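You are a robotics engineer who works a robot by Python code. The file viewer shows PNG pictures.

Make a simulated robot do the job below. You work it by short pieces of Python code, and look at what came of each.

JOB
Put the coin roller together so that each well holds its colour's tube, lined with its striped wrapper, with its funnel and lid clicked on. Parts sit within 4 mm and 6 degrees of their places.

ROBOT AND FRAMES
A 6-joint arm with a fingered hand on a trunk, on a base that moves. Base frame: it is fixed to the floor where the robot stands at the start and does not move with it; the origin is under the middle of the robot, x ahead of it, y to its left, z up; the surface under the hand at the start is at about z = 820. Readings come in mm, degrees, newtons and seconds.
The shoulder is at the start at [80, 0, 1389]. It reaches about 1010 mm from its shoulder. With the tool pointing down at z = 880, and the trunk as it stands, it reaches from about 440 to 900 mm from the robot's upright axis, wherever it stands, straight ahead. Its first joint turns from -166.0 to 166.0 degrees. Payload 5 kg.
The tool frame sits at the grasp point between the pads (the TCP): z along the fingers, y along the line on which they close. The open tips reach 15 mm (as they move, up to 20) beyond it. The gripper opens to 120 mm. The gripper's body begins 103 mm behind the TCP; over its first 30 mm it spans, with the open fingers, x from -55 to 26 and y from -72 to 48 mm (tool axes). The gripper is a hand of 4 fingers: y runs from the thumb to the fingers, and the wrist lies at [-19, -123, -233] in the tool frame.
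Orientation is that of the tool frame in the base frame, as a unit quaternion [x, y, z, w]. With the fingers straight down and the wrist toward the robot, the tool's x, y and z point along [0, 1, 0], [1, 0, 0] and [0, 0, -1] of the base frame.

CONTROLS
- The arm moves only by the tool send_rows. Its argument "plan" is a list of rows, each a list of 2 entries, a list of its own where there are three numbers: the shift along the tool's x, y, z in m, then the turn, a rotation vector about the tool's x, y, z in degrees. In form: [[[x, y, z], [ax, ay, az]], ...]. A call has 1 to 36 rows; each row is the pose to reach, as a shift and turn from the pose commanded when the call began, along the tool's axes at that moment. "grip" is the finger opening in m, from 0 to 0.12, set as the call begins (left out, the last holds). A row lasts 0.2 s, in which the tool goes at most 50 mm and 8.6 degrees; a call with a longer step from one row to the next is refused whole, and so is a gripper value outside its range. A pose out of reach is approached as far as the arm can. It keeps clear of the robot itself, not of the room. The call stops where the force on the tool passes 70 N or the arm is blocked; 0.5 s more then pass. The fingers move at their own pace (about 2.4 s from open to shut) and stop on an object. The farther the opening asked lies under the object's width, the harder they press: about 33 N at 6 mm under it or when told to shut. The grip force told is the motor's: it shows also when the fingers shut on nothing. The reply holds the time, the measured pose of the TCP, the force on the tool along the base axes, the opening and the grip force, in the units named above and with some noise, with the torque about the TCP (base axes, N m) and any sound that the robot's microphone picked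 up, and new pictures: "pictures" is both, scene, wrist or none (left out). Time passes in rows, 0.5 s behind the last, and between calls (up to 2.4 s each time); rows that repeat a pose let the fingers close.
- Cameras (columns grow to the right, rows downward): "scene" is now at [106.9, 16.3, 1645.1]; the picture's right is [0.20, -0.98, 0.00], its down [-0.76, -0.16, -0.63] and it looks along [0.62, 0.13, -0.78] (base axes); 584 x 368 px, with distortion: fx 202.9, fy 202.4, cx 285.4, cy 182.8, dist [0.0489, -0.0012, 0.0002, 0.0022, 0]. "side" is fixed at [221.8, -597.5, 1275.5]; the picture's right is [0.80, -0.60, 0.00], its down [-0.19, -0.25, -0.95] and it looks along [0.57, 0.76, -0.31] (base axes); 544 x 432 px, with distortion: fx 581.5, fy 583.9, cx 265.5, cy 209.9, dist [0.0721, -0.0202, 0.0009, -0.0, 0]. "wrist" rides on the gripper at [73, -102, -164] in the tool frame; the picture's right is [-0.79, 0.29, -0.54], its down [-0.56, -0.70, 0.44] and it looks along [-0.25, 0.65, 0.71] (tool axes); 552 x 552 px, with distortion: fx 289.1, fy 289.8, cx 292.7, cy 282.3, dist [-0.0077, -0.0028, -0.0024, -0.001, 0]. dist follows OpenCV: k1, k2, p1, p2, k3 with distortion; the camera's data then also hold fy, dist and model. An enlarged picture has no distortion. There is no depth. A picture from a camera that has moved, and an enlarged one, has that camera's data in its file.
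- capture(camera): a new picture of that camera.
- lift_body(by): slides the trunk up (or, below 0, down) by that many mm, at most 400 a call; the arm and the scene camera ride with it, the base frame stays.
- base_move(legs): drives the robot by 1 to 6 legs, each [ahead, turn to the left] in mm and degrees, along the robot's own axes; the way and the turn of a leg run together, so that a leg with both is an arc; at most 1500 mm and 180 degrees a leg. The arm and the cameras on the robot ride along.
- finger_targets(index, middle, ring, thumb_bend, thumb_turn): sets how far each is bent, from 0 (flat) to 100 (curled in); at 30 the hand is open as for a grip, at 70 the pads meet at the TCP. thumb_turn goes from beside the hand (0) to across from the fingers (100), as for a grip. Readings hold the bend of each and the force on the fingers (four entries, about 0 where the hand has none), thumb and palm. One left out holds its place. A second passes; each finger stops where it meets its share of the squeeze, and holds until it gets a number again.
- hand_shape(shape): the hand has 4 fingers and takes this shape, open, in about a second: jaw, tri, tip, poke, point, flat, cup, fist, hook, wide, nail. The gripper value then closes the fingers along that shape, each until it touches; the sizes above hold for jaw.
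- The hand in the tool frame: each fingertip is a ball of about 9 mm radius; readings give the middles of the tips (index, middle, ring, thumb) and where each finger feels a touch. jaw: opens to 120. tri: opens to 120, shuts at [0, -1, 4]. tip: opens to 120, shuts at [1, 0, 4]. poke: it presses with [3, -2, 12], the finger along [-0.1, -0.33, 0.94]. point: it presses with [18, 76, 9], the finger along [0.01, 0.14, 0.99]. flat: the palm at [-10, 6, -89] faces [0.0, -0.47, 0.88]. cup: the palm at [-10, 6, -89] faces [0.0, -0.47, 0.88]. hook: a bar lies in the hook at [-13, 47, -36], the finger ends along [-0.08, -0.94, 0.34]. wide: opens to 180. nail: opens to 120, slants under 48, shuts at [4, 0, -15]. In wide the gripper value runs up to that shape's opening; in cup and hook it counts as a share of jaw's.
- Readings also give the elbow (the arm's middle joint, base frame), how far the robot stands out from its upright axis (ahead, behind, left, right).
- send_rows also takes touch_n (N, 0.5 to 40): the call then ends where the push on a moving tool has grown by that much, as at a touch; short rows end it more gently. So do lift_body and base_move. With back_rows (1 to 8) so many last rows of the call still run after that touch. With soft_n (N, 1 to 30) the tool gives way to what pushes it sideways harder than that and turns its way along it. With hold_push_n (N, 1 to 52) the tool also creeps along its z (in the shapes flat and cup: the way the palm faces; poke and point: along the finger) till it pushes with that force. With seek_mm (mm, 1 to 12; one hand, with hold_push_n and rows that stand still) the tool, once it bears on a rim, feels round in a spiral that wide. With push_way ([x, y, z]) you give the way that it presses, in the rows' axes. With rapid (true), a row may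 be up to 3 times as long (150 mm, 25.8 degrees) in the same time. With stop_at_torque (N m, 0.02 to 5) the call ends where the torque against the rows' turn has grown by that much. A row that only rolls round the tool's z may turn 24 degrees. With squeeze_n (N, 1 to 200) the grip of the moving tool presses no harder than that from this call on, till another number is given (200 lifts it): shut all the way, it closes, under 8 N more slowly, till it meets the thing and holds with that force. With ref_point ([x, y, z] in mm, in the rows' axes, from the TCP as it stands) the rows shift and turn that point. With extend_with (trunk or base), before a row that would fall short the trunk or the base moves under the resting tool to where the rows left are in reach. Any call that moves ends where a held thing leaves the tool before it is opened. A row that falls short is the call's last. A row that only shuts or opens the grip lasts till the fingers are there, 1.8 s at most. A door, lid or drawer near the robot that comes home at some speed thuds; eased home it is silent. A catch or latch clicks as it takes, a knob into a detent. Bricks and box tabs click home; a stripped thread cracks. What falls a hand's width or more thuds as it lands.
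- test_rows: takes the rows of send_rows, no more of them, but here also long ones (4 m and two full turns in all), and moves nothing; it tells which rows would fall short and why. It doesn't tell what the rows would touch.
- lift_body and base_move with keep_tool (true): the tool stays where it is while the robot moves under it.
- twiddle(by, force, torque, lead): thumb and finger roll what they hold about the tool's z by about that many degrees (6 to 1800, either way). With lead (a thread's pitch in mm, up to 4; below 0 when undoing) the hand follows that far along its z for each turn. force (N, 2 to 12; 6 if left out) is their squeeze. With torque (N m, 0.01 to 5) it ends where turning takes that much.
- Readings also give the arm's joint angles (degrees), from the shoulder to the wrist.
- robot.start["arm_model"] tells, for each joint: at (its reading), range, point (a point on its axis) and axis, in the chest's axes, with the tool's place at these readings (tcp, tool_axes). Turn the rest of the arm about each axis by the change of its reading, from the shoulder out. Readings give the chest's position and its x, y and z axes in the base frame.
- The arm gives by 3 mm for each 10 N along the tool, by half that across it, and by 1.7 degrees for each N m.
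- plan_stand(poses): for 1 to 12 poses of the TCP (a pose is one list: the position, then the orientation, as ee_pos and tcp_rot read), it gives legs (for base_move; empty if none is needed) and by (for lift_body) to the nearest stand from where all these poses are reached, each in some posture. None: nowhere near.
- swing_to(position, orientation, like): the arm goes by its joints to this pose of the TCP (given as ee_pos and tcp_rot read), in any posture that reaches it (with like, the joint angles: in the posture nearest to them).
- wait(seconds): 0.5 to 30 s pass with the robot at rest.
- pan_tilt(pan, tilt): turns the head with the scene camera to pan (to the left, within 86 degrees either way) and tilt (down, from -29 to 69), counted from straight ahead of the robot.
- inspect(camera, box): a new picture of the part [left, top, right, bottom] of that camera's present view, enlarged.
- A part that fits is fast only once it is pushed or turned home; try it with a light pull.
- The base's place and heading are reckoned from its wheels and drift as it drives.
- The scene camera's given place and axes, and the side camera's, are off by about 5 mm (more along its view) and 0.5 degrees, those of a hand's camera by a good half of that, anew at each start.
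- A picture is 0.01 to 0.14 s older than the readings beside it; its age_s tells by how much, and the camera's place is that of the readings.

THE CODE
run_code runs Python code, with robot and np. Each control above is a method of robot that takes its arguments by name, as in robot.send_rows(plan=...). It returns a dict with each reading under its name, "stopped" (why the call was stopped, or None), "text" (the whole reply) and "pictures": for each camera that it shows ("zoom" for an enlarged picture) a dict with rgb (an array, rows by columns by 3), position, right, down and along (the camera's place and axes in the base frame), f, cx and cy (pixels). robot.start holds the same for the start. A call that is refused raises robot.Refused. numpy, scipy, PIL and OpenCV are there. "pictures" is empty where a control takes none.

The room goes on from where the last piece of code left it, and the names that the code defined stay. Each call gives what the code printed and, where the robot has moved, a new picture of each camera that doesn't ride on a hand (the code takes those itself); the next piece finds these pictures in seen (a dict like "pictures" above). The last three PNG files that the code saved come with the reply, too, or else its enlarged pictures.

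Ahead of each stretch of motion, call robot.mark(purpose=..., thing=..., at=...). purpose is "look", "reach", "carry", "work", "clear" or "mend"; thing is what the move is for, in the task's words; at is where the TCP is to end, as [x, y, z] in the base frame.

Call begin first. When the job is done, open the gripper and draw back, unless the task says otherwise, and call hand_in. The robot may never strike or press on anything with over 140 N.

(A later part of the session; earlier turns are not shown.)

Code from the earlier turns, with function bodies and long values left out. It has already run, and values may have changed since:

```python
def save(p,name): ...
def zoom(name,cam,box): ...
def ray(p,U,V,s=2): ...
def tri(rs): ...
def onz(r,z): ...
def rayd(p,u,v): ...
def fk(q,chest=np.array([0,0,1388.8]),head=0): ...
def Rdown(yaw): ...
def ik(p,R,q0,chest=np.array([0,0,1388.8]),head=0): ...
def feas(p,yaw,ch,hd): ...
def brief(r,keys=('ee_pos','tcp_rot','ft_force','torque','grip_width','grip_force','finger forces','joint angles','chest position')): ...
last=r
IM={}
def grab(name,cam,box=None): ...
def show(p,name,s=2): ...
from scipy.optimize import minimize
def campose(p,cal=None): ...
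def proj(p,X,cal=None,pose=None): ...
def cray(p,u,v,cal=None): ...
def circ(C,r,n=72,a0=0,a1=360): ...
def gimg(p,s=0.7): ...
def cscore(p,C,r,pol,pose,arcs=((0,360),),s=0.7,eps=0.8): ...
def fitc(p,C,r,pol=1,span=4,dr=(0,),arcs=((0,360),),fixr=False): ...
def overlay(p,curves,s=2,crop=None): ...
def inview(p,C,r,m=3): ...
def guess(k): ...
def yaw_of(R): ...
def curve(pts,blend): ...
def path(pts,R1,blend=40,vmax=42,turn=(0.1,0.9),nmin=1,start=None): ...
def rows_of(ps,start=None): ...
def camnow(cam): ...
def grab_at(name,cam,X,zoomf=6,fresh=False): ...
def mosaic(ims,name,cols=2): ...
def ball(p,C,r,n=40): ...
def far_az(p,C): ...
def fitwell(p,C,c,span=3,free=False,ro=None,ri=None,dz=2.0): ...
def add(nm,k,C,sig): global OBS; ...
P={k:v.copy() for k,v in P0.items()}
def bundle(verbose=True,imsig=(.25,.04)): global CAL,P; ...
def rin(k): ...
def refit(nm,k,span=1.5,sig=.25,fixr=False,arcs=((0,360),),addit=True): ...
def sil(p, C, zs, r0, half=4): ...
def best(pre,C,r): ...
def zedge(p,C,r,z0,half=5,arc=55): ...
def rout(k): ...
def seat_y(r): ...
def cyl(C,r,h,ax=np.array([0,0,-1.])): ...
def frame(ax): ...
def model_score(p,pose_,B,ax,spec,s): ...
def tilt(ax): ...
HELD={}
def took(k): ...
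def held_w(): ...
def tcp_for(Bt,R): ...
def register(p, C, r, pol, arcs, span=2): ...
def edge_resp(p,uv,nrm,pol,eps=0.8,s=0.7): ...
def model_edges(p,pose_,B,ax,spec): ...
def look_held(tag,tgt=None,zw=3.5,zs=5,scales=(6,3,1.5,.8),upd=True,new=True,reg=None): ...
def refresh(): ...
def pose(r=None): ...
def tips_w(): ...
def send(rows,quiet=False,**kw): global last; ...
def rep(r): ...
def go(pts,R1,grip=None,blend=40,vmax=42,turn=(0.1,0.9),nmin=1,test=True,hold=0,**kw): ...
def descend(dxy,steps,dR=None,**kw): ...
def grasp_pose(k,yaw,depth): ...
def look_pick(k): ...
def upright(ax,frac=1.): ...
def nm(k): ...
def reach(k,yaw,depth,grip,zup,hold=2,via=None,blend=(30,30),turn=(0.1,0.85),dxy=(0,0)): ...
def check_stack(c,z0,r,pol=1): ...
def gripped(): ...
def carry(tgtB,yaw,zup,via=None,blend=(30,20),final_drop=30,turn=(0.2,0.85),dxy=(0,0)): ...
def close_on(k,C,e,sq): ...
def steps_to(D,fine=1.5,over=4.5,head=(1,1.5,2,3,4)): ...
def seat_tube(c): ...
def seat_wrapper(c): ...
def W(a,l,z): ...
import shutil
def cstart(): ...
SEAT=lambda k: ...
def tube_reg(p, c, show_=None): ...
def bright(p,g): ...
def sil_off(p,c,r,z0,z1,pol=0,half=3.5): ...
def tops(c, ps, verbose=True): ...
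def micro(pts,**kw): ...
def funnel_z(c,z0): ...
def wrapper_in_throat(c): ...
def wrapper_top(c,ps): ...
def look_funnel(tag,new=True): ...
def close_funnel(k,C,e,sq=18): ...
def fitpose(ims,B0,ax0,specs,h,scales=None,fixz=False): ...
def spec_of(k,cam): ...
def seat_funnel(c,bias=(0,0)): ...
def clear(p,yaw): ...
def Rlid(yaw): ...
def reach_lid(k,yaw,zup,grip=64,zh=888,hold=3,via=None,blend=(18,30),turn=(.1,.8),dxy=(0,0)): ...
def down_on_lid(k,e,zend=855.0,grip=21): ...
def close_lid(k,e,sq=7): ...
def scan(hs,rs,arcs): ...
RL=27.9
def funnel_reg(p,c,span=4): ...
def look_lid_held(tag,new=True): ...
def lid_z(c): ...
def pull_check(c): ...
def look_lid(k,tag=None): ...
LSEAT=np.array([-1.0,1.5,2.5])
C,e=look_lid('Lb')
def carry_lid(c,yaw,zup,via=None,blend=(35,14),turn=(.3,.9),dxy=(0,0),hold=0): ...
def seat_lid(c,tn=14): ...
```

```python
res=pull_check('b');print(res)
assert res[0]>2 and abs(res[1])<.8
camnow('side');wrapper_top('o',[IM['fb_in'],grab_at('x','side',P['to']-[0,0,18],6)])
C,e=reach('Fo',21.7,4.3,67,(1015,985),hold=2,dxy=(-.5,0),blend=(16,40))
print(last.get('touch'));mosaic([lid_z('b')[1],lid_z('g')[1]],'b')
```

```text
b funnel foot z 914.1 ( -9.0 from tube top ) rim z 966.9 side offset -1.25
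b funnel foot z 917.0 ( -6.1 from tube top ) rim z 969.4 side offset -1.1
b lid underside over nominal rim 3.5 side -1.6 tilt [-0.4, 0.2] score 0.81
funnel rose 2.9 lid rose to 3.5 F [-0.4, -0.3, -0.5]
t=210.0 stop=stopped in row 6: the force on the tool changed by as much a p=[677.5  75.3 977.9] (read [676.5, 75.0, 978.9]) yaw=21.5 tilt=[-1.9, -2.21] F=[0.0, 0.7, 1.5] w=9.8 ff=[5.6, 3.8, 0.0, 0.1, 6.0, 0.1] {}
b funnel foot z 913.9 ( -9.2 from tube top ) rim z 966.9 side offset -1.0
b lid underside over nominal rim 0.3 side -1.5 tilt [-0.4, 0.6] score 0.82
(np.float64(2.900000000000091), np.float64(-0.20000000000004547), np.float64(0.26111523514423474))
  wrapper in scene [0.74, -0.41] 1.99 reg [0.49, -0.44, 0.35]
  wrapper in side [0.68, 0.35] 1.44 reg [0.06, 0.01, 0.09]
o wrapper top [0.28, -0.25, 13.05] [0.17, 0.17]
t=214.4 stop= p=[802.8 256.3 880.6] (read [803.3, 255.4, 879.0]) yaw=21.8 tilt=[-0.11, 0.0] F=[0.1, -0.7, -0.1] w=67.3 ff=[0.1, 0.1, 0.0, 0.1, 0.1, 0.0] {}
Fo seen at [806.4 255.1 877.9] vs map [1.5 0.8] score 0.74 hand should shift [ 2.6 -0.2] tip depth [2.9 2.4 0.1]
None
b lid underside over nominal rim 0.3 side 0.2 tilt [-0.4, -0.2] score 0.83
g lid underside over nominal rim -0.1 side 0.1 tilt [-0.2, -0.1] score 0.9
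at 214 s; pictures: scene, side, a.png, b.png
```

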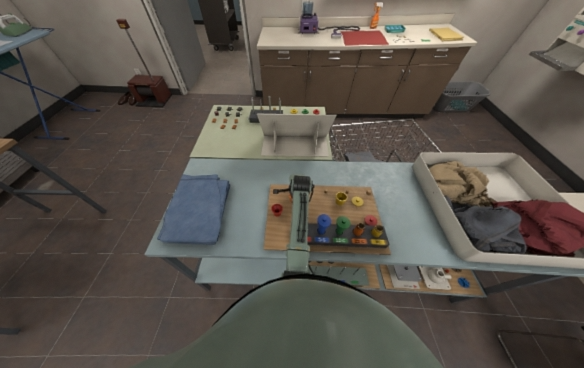

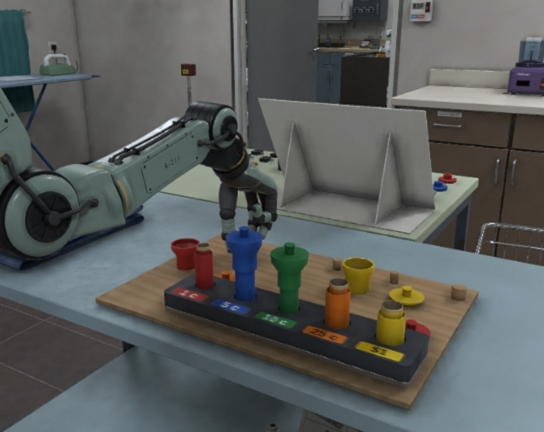

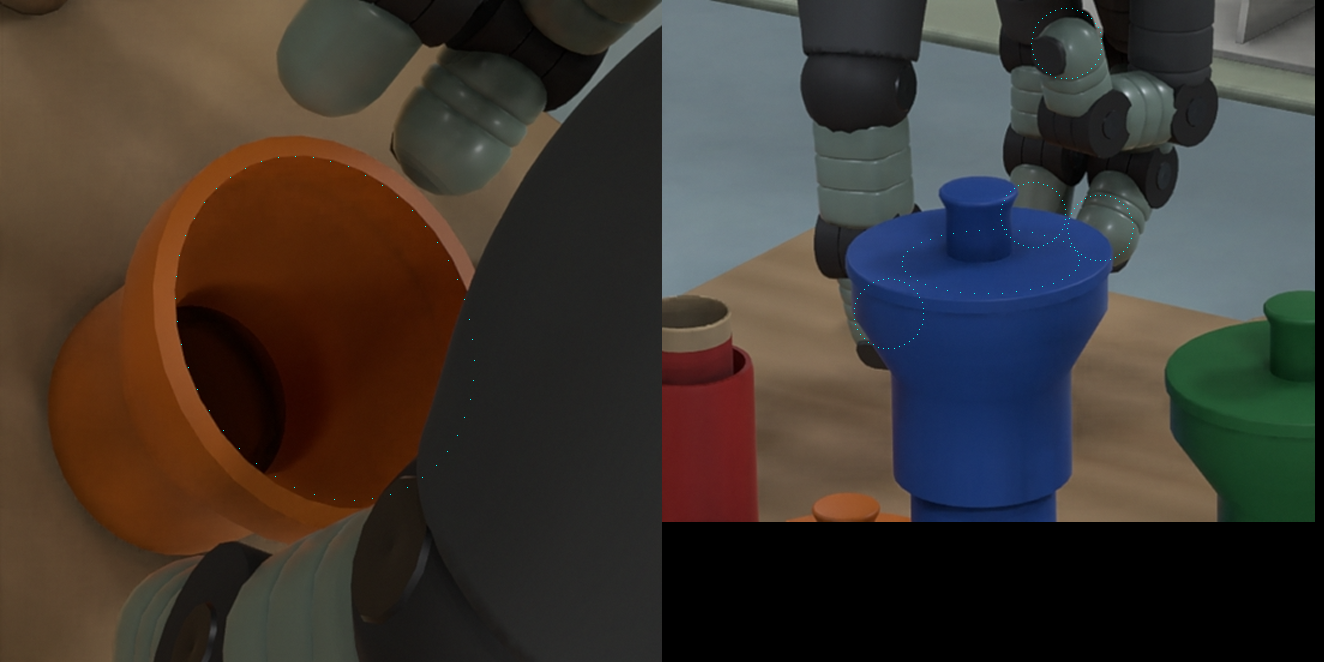

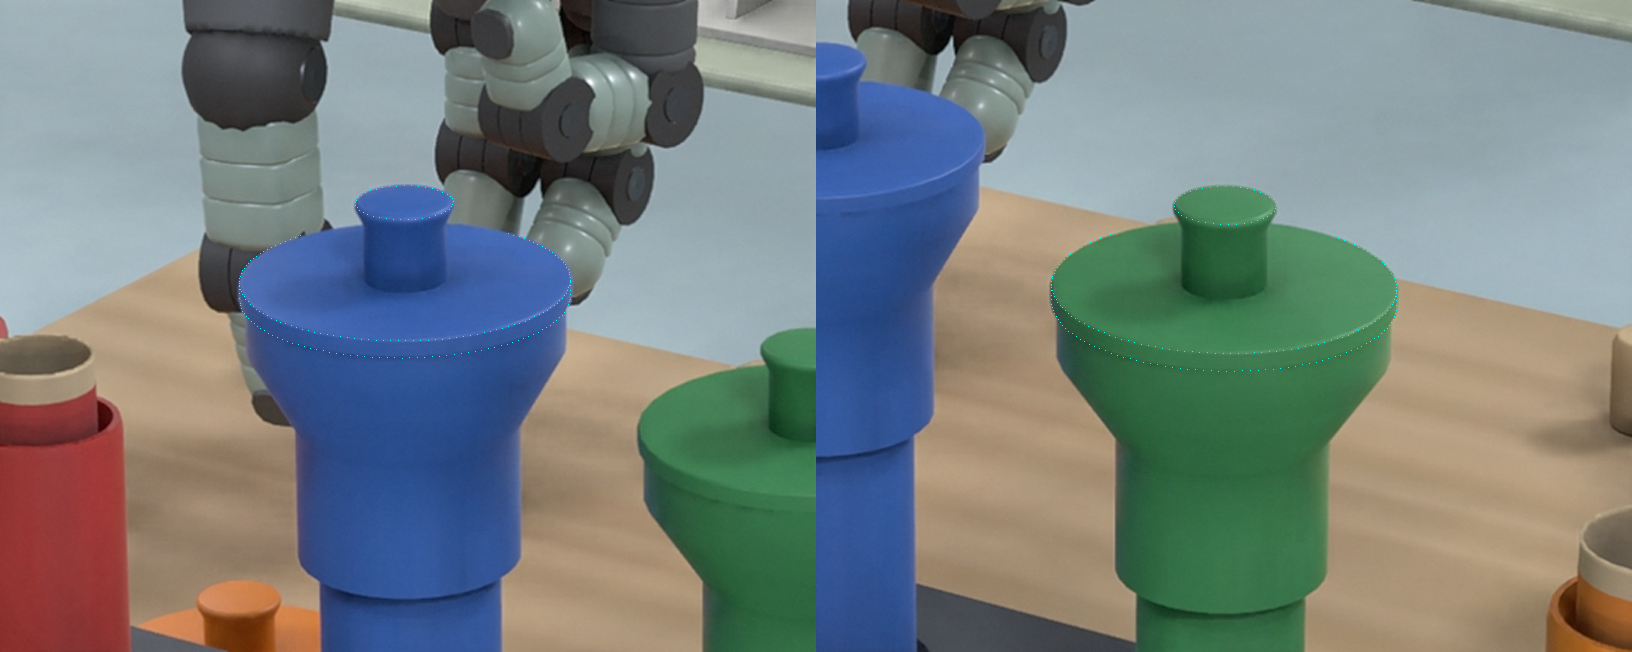

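```python
close_funnel('Fo',C,np.array([2.0,0,-1.4]))
carry(P['to']+[0,0,17.5],21.7,(925,948),via=[W(110,-72,948)],blend=(35,14),final_drop=27,dxy=(0,.5))
look_funnel('fo1')
```

```text
t=215.9 stop= p=[805.  254.2 876.9] (read [804.7, 253.6, 876.5]) yaw=21.7 tilt=[-0.1, -0.07] F=[-0.3, 0.8, -0.9] w=46.5 ff=[6.1, 6.7, 0.1, 0.0, 12.9, 0.0] {'mean force': [0.14, 0.06, 0.3]}
 tips [[11.0, 29.8, 5.2], [-12.2, 30.5, 4.0], [-32.9, -7.9, -68.4], [0.3, -34.5, 2.2]] touch [[9.8, 24.2, 5.6], [-11.6, 25.2, 4.4], None, [-1.4, -26.1, 2.9]]
tip depth [6.3 5.1 3.2]
t=219.2 stop= p=[737.5 -67.4 978.3] (read [738.5, -66.8, 978.7]) yaw=21.6 tilt=[-0.08, -0.02] F=[-0.2, -0.1, -0.4] w=43.7 ff=[7.8, 8.4, 0.1, 0.1, 16.0, 0.1] {}
  wrist well reg [2.37, -0.41, 1.1] 1.5 tube side -0.35 0.84
  side well reg [0.04, -0.05, -0.02] 0.6 tube side 0.6 1.09
Fo foot to well [1.1, 1.65] by skirt [1.22, 1.76] above tube top 17.41 tilt [0.46, 0.29] score [0.5, 1.08] | tube top [-0.95, -0.12] wrapper [0.28, -0.25]
at 219 s; pictures: scene, side, a.png
```

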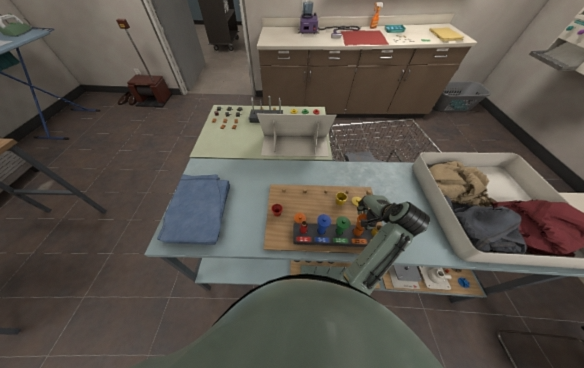

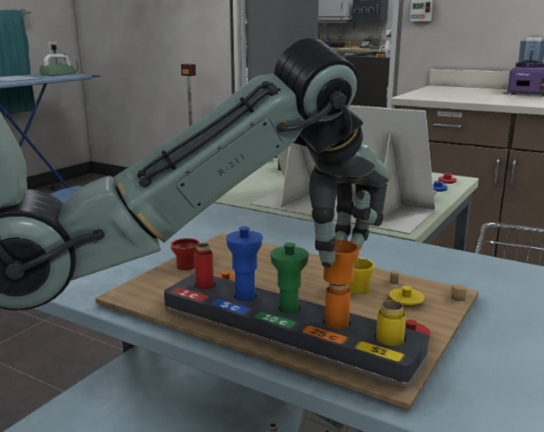

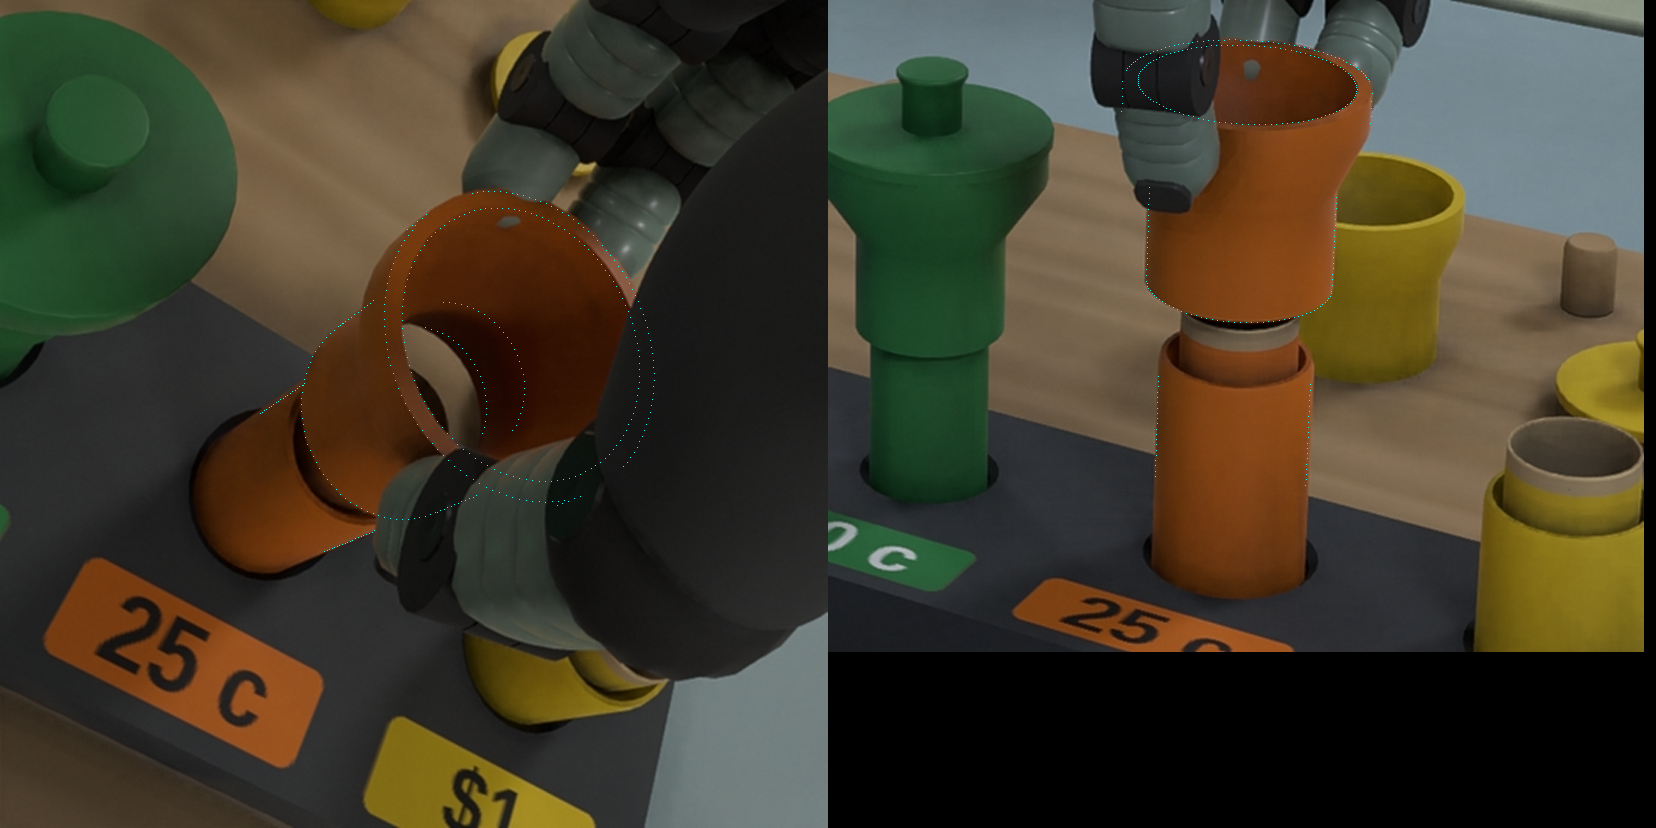

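```python
r,dz=seat_funnel('o',bias=(.15,.25))
show(bright(grab_at('x','wrist',held_w()[0]+[0,0,20],4.5,fresh=True),2),'a',1.3);show(IM['chk'],'b',1.3)
```

```text
t=223.5 stop=stopped in row 19: the force on the tool changed by as much  p=[736.5 -66.9 951. ] (read [738.0, -67.7, 953.1]) yaw=21.6 tilt=[0.23, 0.2] F=[-1.1, 0.4, 1.9] w=42.9 ff=[8.2, 9.3, 0.0, 0.1, 17.3, 0.1] {'heard': 'snap'}
o funnel foot z 905.8 ( -9.3 from tube top ) rim z 953.1 side offset -0.7
at 224 s; pictures: scene, side, a.png, b.png
```

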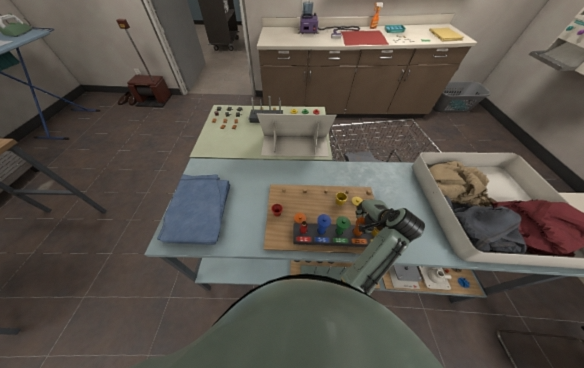

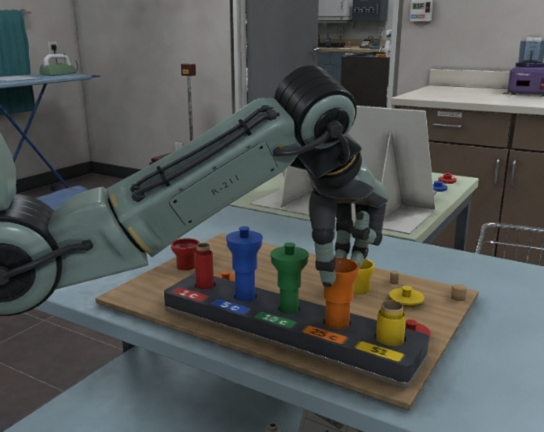

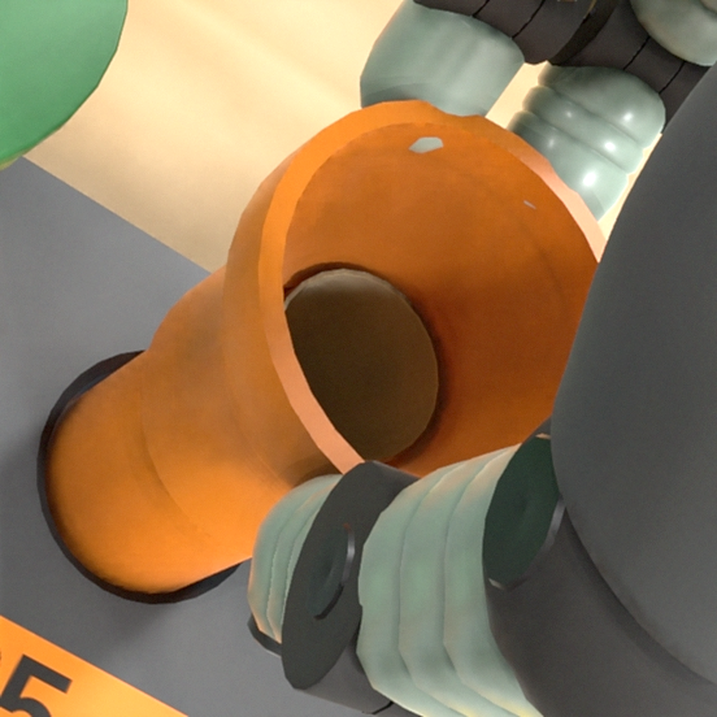

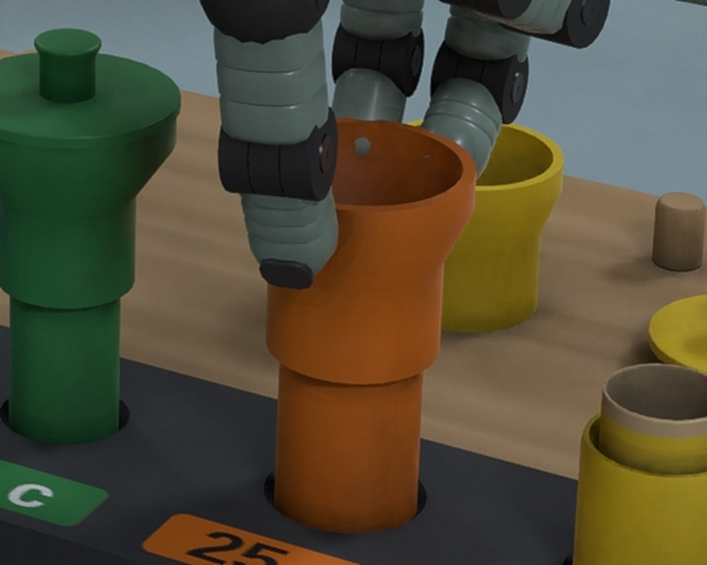

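```python
P['fo']=np.array([*P['Ho'][:2],953.0])
C,e=reach_lid('Lo',-37,(1003,985),grip=64,zh=888,hold=3,via=[W(100,10,1003)],blend=(18,30),turn=(.15,.72),dxy=(0,.5))
print(last.get('touch'))
a=grab_at('x','side',pose()[0]+[0,0,60],3,fresh=True);b=grab_at('y','scene',pose()[0]+[0,0,30],6,fresh=True);mosaic([overlay(a,[],1.4),overlay(b,[],1.4)],'b')
camnow('side');wrapper_top('r',[IM['fb_in'],grab_at('x','side',P['tr']-[0,0,18],6)])
```

```text
t=229.6 stop= p=[715.  190.6 886.1] (read [714.6, 189.6, 886.5]) yaw=-36.7 tilt=[1.97, -1.58] F=[0.6, -0.2, 0.3] w=64.4 ff=[0.0, 0.0, 0.0, 0.1, 0.0, 0.0] {}
Lo seen at [715.2 188.7 854.3] vs map [-0.2  1. ] score 0.76 hand should shift [-0.4 -0.1] tips over knob top [28.6 28.6 26.3]
None
  wrapper in scene [-0.17, 1.45] 1.99 reg [0.54, -0.1, 0.25]
  wrapper in side [-0.29, 1.49] 1.33 reg [0.02, 0.08, 0.18]
r wrapper top [-0.25, 1.46, 12.63] [0.06, 0.06]
at 230 s; pictures: scene, side, a.png, b.png
```

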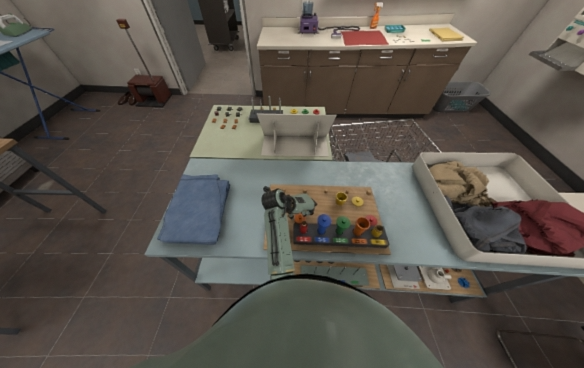

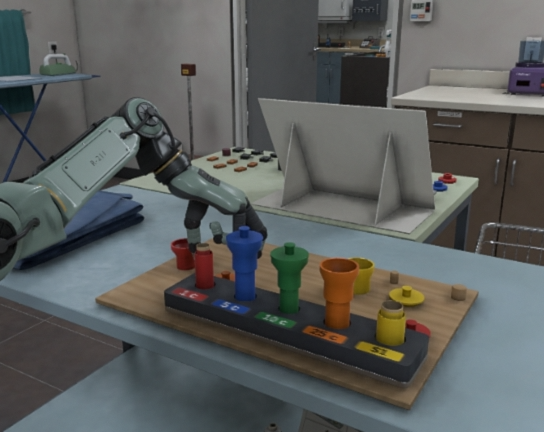

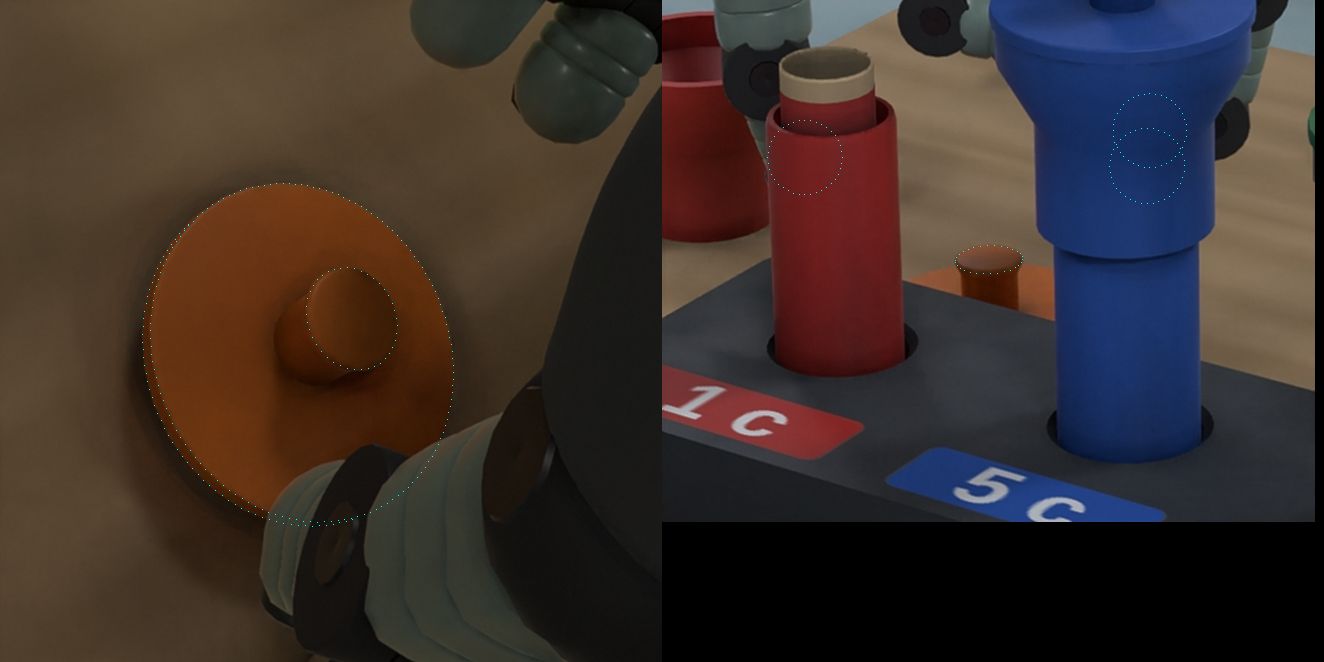

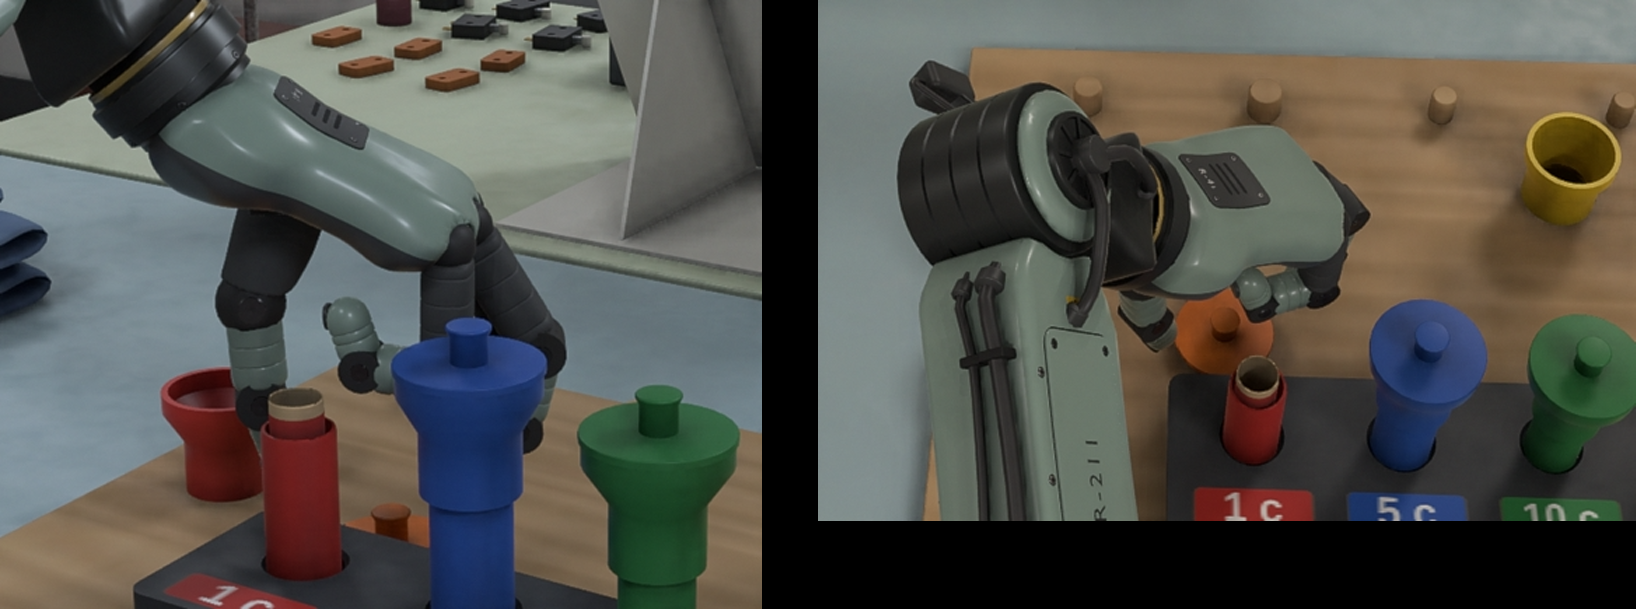

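```python
C,e=down_on_lid('Lo',e,grip=19)
assert np.linalg.norm(e)<3.5
close_lid('Lo',e*0,8)
C,e=look_lid('Lo')
```

```text
t=232.5 stop=stopped in row 12: the force on the tool changed by as much  p=[714.5 189.  856.7] (read [714.6, 189.3, 857.8]) yaw=-36.7 tilt=[1.91, -1.57] F=[-1.0, -0.4, 0.0] w=20.7 ff=[0.1, 0.1, 0.0, 0.0, 0.0, 0.0] {}
 touch None tips [[11.3, 18.5, 4.4], [-11.7, 19.3, 4.8], [-32.5, -8.1, -65.0], [0.0, -20.3, 2.3]]
Lo seen at [715.8 187.3 854.3] vs map [ 0.3 -0.4] score 0.6 hand should shift [0.6 0.1] tips over knob top [-1.3 -1.6 -0.8]
t=234.0 stop= p=[714.5 189.1 856.6] (read [714.5, 189.3, 857.8]) yaw=-36.7 tilt=[1.93, -1.58] F=[0.2, -0.6, 0.0] w=9.7 ff=[3.1, 3.2, 0.1, 0.0, 7.0, 0.0] {'mean force': [0.18, 0.03, 0.43]}
 tips [[11.0, 12.2, 4.9], [-12.1, 11.4, 3.7], [-32.5, -8.4, -71.5], [0.2, -14.0, 3.3]] touch [[6.0, 6.8, 1.2], [-7.6, 7.5, 1.9], None, [0.3, -7.0, 3.0]] 8.0
Lo seen at [716.1 186.4 854.3] vs map [ 0.7 -1.3] score 0.59 hand should shift [ 1.  -0.9] tips over knob top [-2.1 -0.9 -1.6]
at 234 s; pictures: scene, side, a.png
```

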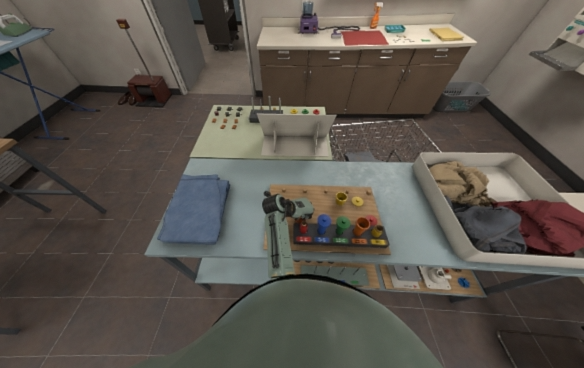

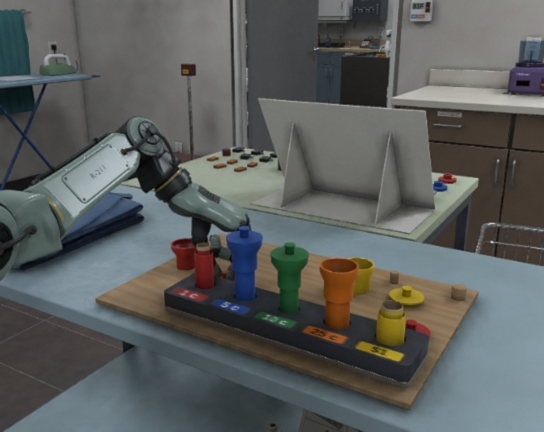

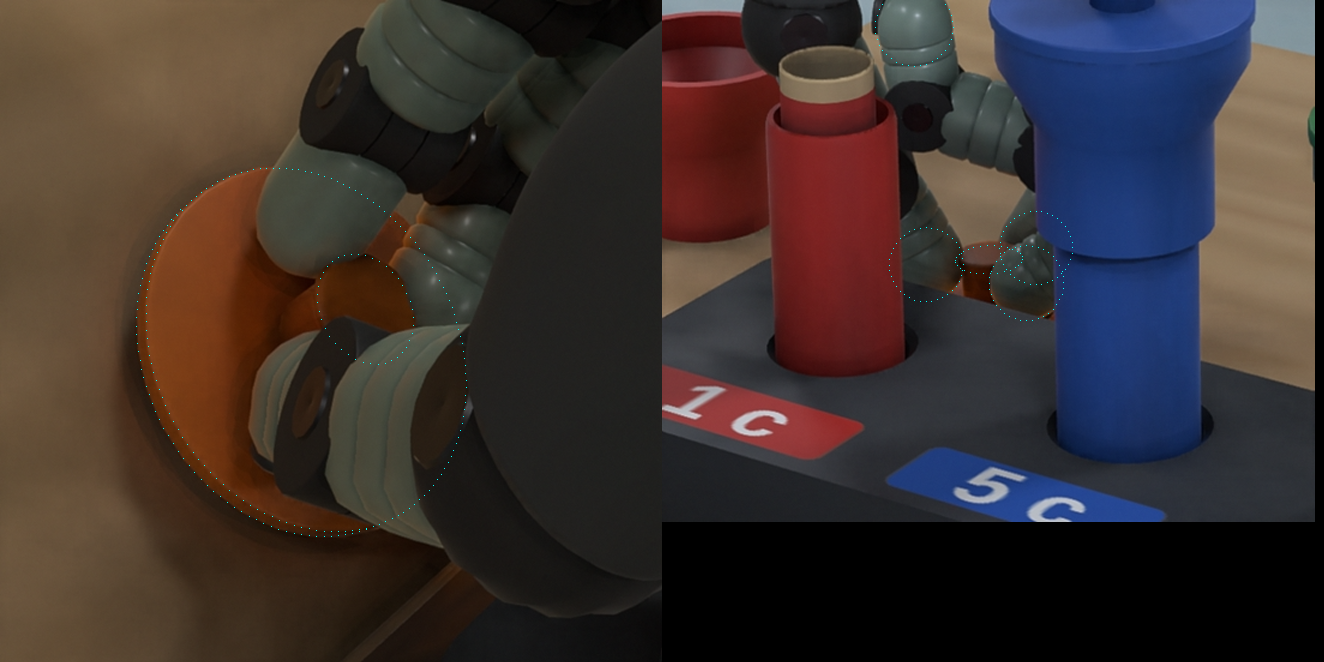

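```python
gripped()
carry_lid('o',-8,(970,976),via=[W(85,-50,978)],turn=(.3,.9),dxy=(0,0));print(last.get('touch'))
look_lid_held('lo1')
```

```text
t=237.3 stop= p=[736.7 -66.6 984.2] (read [737.0, -66.7, 984.4]) yaw=-7.9 tilt=[0.07, -0.12] F=[0.2, -0.8, -1.3] w=9.5 ff=[3.8, 3.4, 0.0, 0.1, 6.8, 0.1] {}
[[5.8, 7.3, 2.2], [-7.0, 7.4, 2.3], None, [-0.2, -5.9, 2.2]]
 funnel in wrist [-0.79, 0.47, -0.9] 0.57
 funnel in side [0.29, -0.1, 0.28] 1.22
Lo plug foot to funnel rim [1.43, 1.39, 5.75] tilt [-0.37, 0.58] score [0.8, 0.98] in tool [-2.   3.9 25.4] [0.007, -0.006, -1.0]
at 237 s; pictures: scene, side, a.png
```

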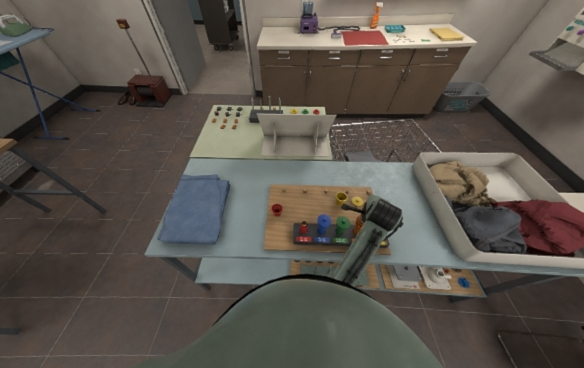

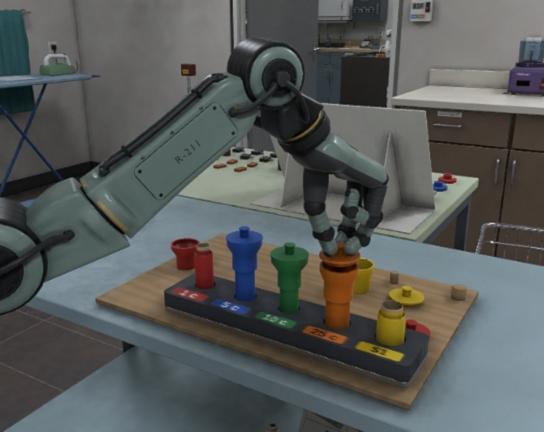

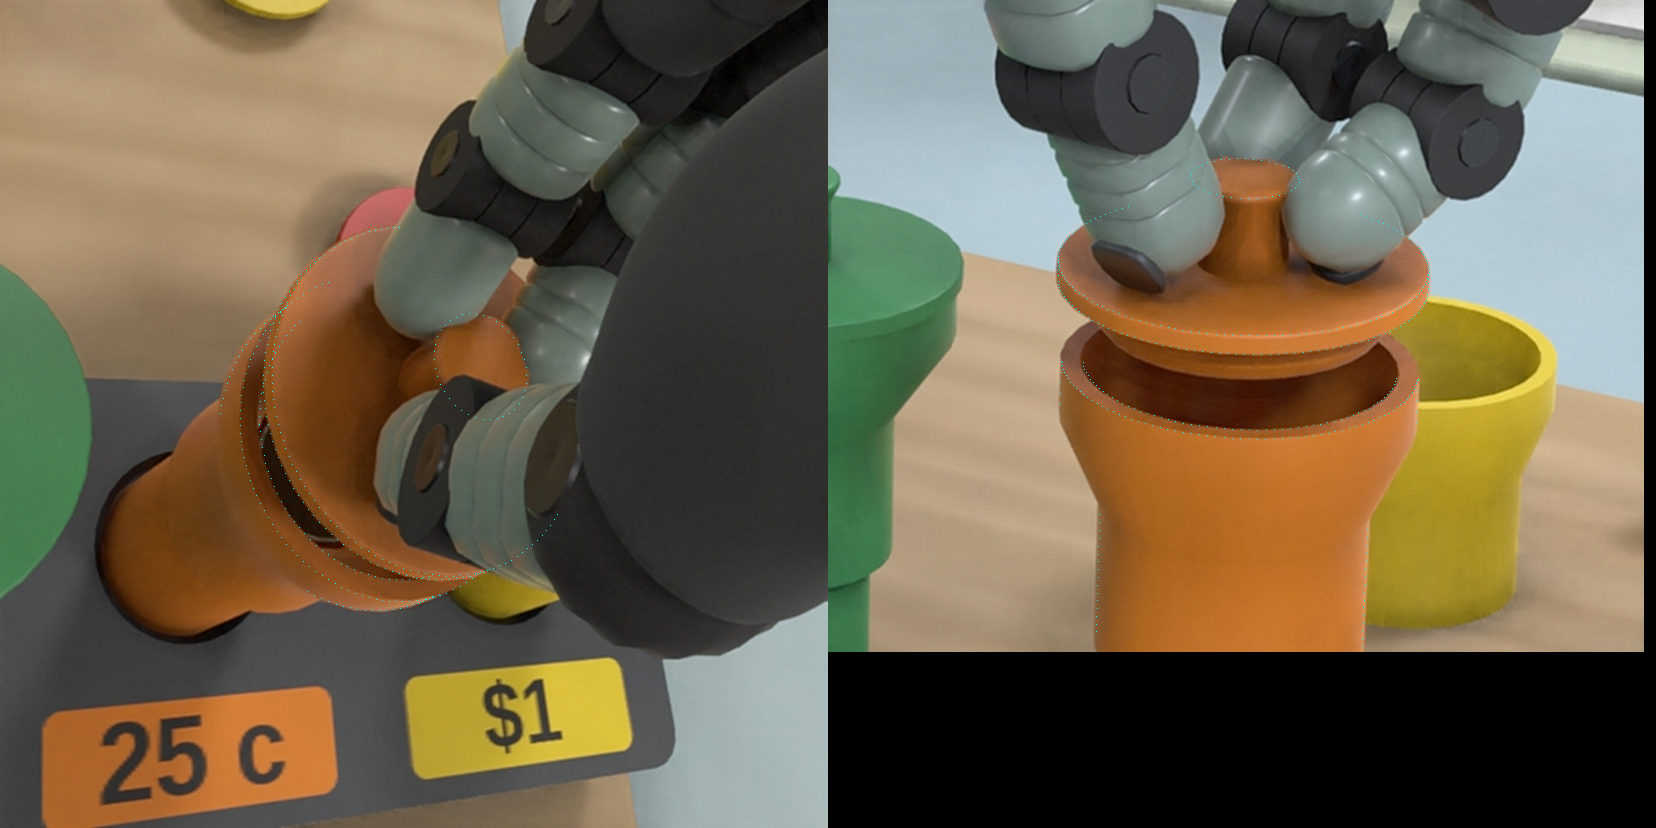

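```python
r,dz=seat_lid('o');shutil.copy('a.png','c.png')
assert r.get('heard')=='snap' and abs(dz)<.8
res=pull_check('o');print(res)
assert res[0]>2 and abs(res[1])<.8
C,e=reach('Fr',21.7,4.3,67,(1010,975),hold=2,via=[W(100,40,1008)],dxy=(0.5,0),blend=(16,40))
print(last.get('touch'))
```

```text
t=241.3 stop=stopped in row 17: the force on the tool changed by as much  p=[734.8 -68.8 971. ] (read [735.4, -68.3, 972.2]) yaw=-7.9 tilt=[-0.3, 0.35] F=[-0.3, 0.4, 1.3] w=7.7 ff=[4.3, 3.9, 0.0, 0.0, 9.5, 0.0] {'heard': 'snap'}
o lid underside over nominal rim 0.1 side -0.5 tilt [0.5, -0.5] score 0.68
o funnel foot z 905.7 ( -9.4 from tube top ) rim z 953.9 side offset -0.85
o funnel foot z 909.2 ( -5.9 from tube top ) rim z 957.5 side offset -0.5
o lid underside over nominal rim 3.7 side -0.2 tilt [0.5, -0.4] score 0.69
funnel rose 3.5 lid rose to 3.7 F [-0.3, -0.2, -0.8]
t=244.2 stop=stopped in row 6: the force on the tool changed by as much a p=[734.5 -68.6 970.2] (read [735.8, -69.1, 971.6]) yaw=-7.8 tilt=[-0.28, 0.33] F=[0.5, 0.7, 0.1] w=7.6 ff=[4.4, 4.0, 0.1, 0.1, 8.2, 0.0] {}
o funnel foot z 905.8 ( -9.3 from tube top ) rim z 954.1 side offset -0.85
o lid underside over nominal rim 0.2 side -0.6 tilt [0.4, -0.3] score 0.69
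(np.float64(3.5000000000002274), np.float64(0.10000000000002274), np.float64(0.22531721311017885))
t=249.6 stop= p=[699.5 303.2 878.5] (read [698.2, 303.9, 878.8]) yaw=21.6 tilt=[-0.12, 0.21] F=[0.2, 0.9, 0.9] w=64.4 ff=[0.0, 0.1, 0.1, 0.0, 0.0, 0.0] {}
Fr seen at [701.5 300.3 877.9] vs map [ 2.6 -0.5] score 0.76 hand should shift [ 0.9 -1.9] tip depth [3.2 3.9 2.1]
None
at 250 s; pictures: scene, side, c.png, b.png, a.png
```

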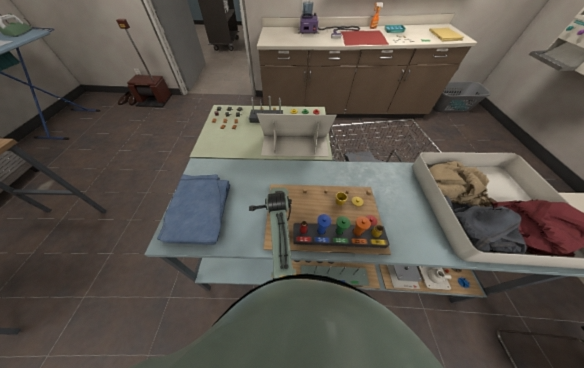

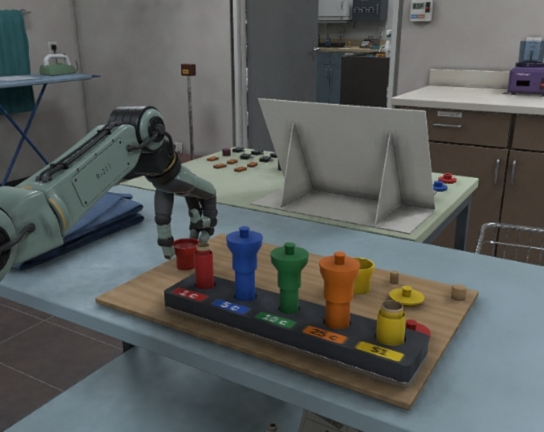

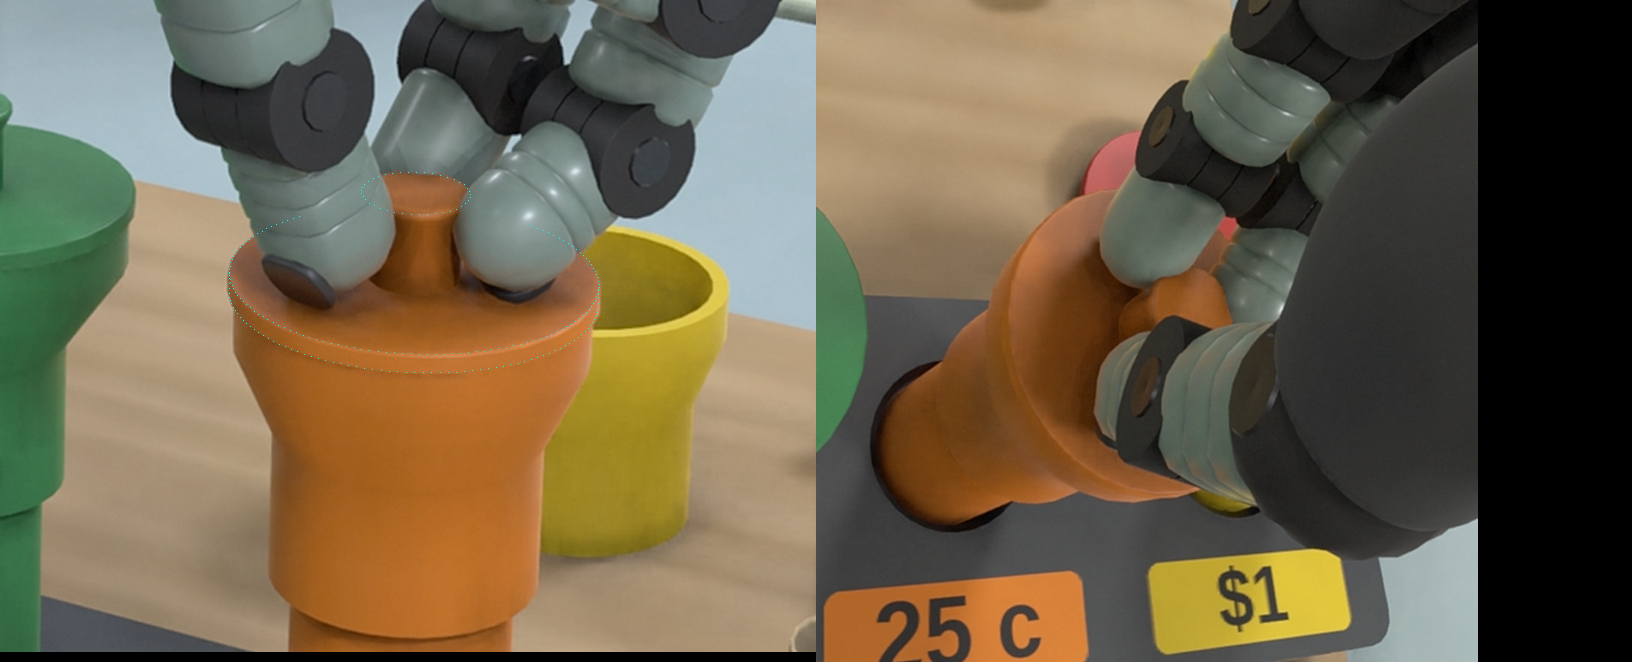

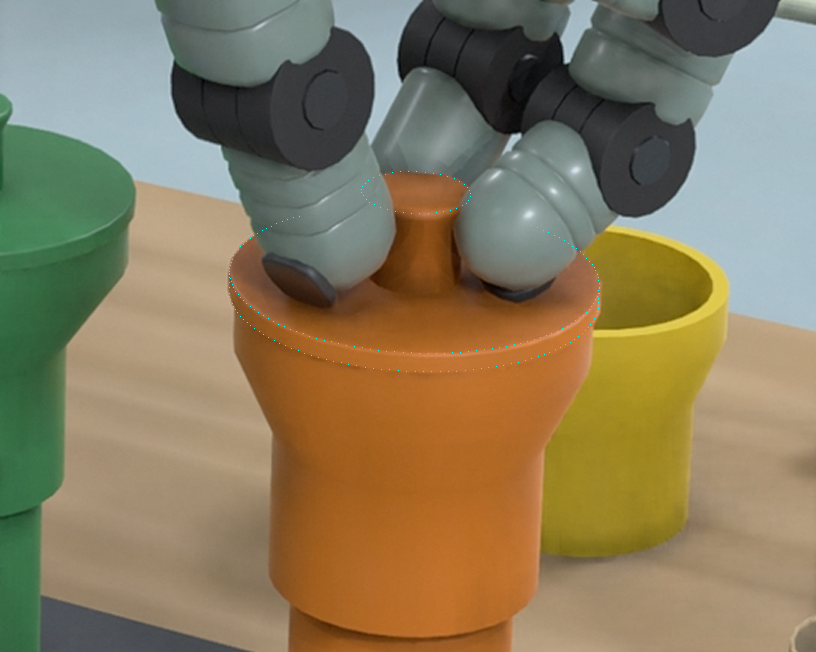

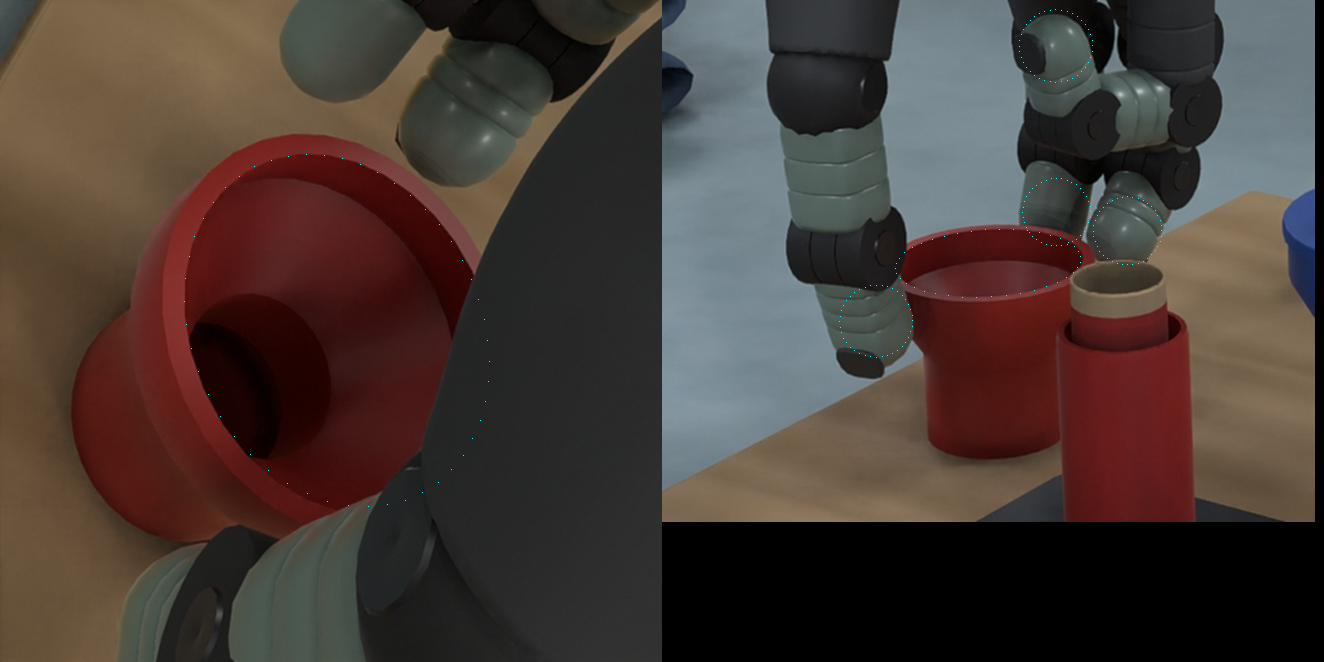

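```python
close_funnel('Fr',C,e*.9+[0,0,-.7])
carry(P['tr']+[0,0,17.5],21.7,(948,954),blend=(30,14),final_drop=27,dxy=(-.8,.3))
look_funnel('fr1')
```

```text
t=251.0 stop= p=[700.2 301.6 877.5] (read [699.8, 302.4, 878.2]) yaw=21.7 tilt=[0.0, 0.24] F=[-0.4, 1.0, -0.3] w=47.7 ff=[1.6, 1.8, 0.0, 0.1, 3.5, 0.1] {'mean force': [-0.13, 0.09, -0.02]}
 tips [[12.2, 30.8, 5.1], [-11.3, 31.3, 4.5], [-32.6, -8.0, -65.8], [-0.5, -35.4, 2.5]] touch [[8.9, 22.3, 4.7], [-9.8, 24.1, 4.1], None, [-1.4, -27.9, 3.4]]
tip depth [5.4 4.9 3. ]
t=253.5 stop= p=[648.  149.9 982.9] (read [646.6, 149.2, 983.8]) yaw=21.7 tilt=[-0.11, 0.19] F=[-0.3, -0.8, -1.0] w=42.3 ff=[7.4, 9.8, 0.1, 0.1, 16.4, 0.1] {}
  wrist well reg [-0.14, -1.37, 0.08] 1.55 tube side 0.8 0.58
  side well reg [0.11, 0.01, 0.14] 1.17 tube side 0.5 1.47
Fr foot to well [-5.33, -0.01] by skirt [-1.83, 4.96] above tube top 16.27 tilt [3.12, -4.47] score [0.55, 1.11] | tube top [-0.1, 0.84] wrapper [-0.25, 1.46]
at 253 s; pictures: scene, side, a.png
```

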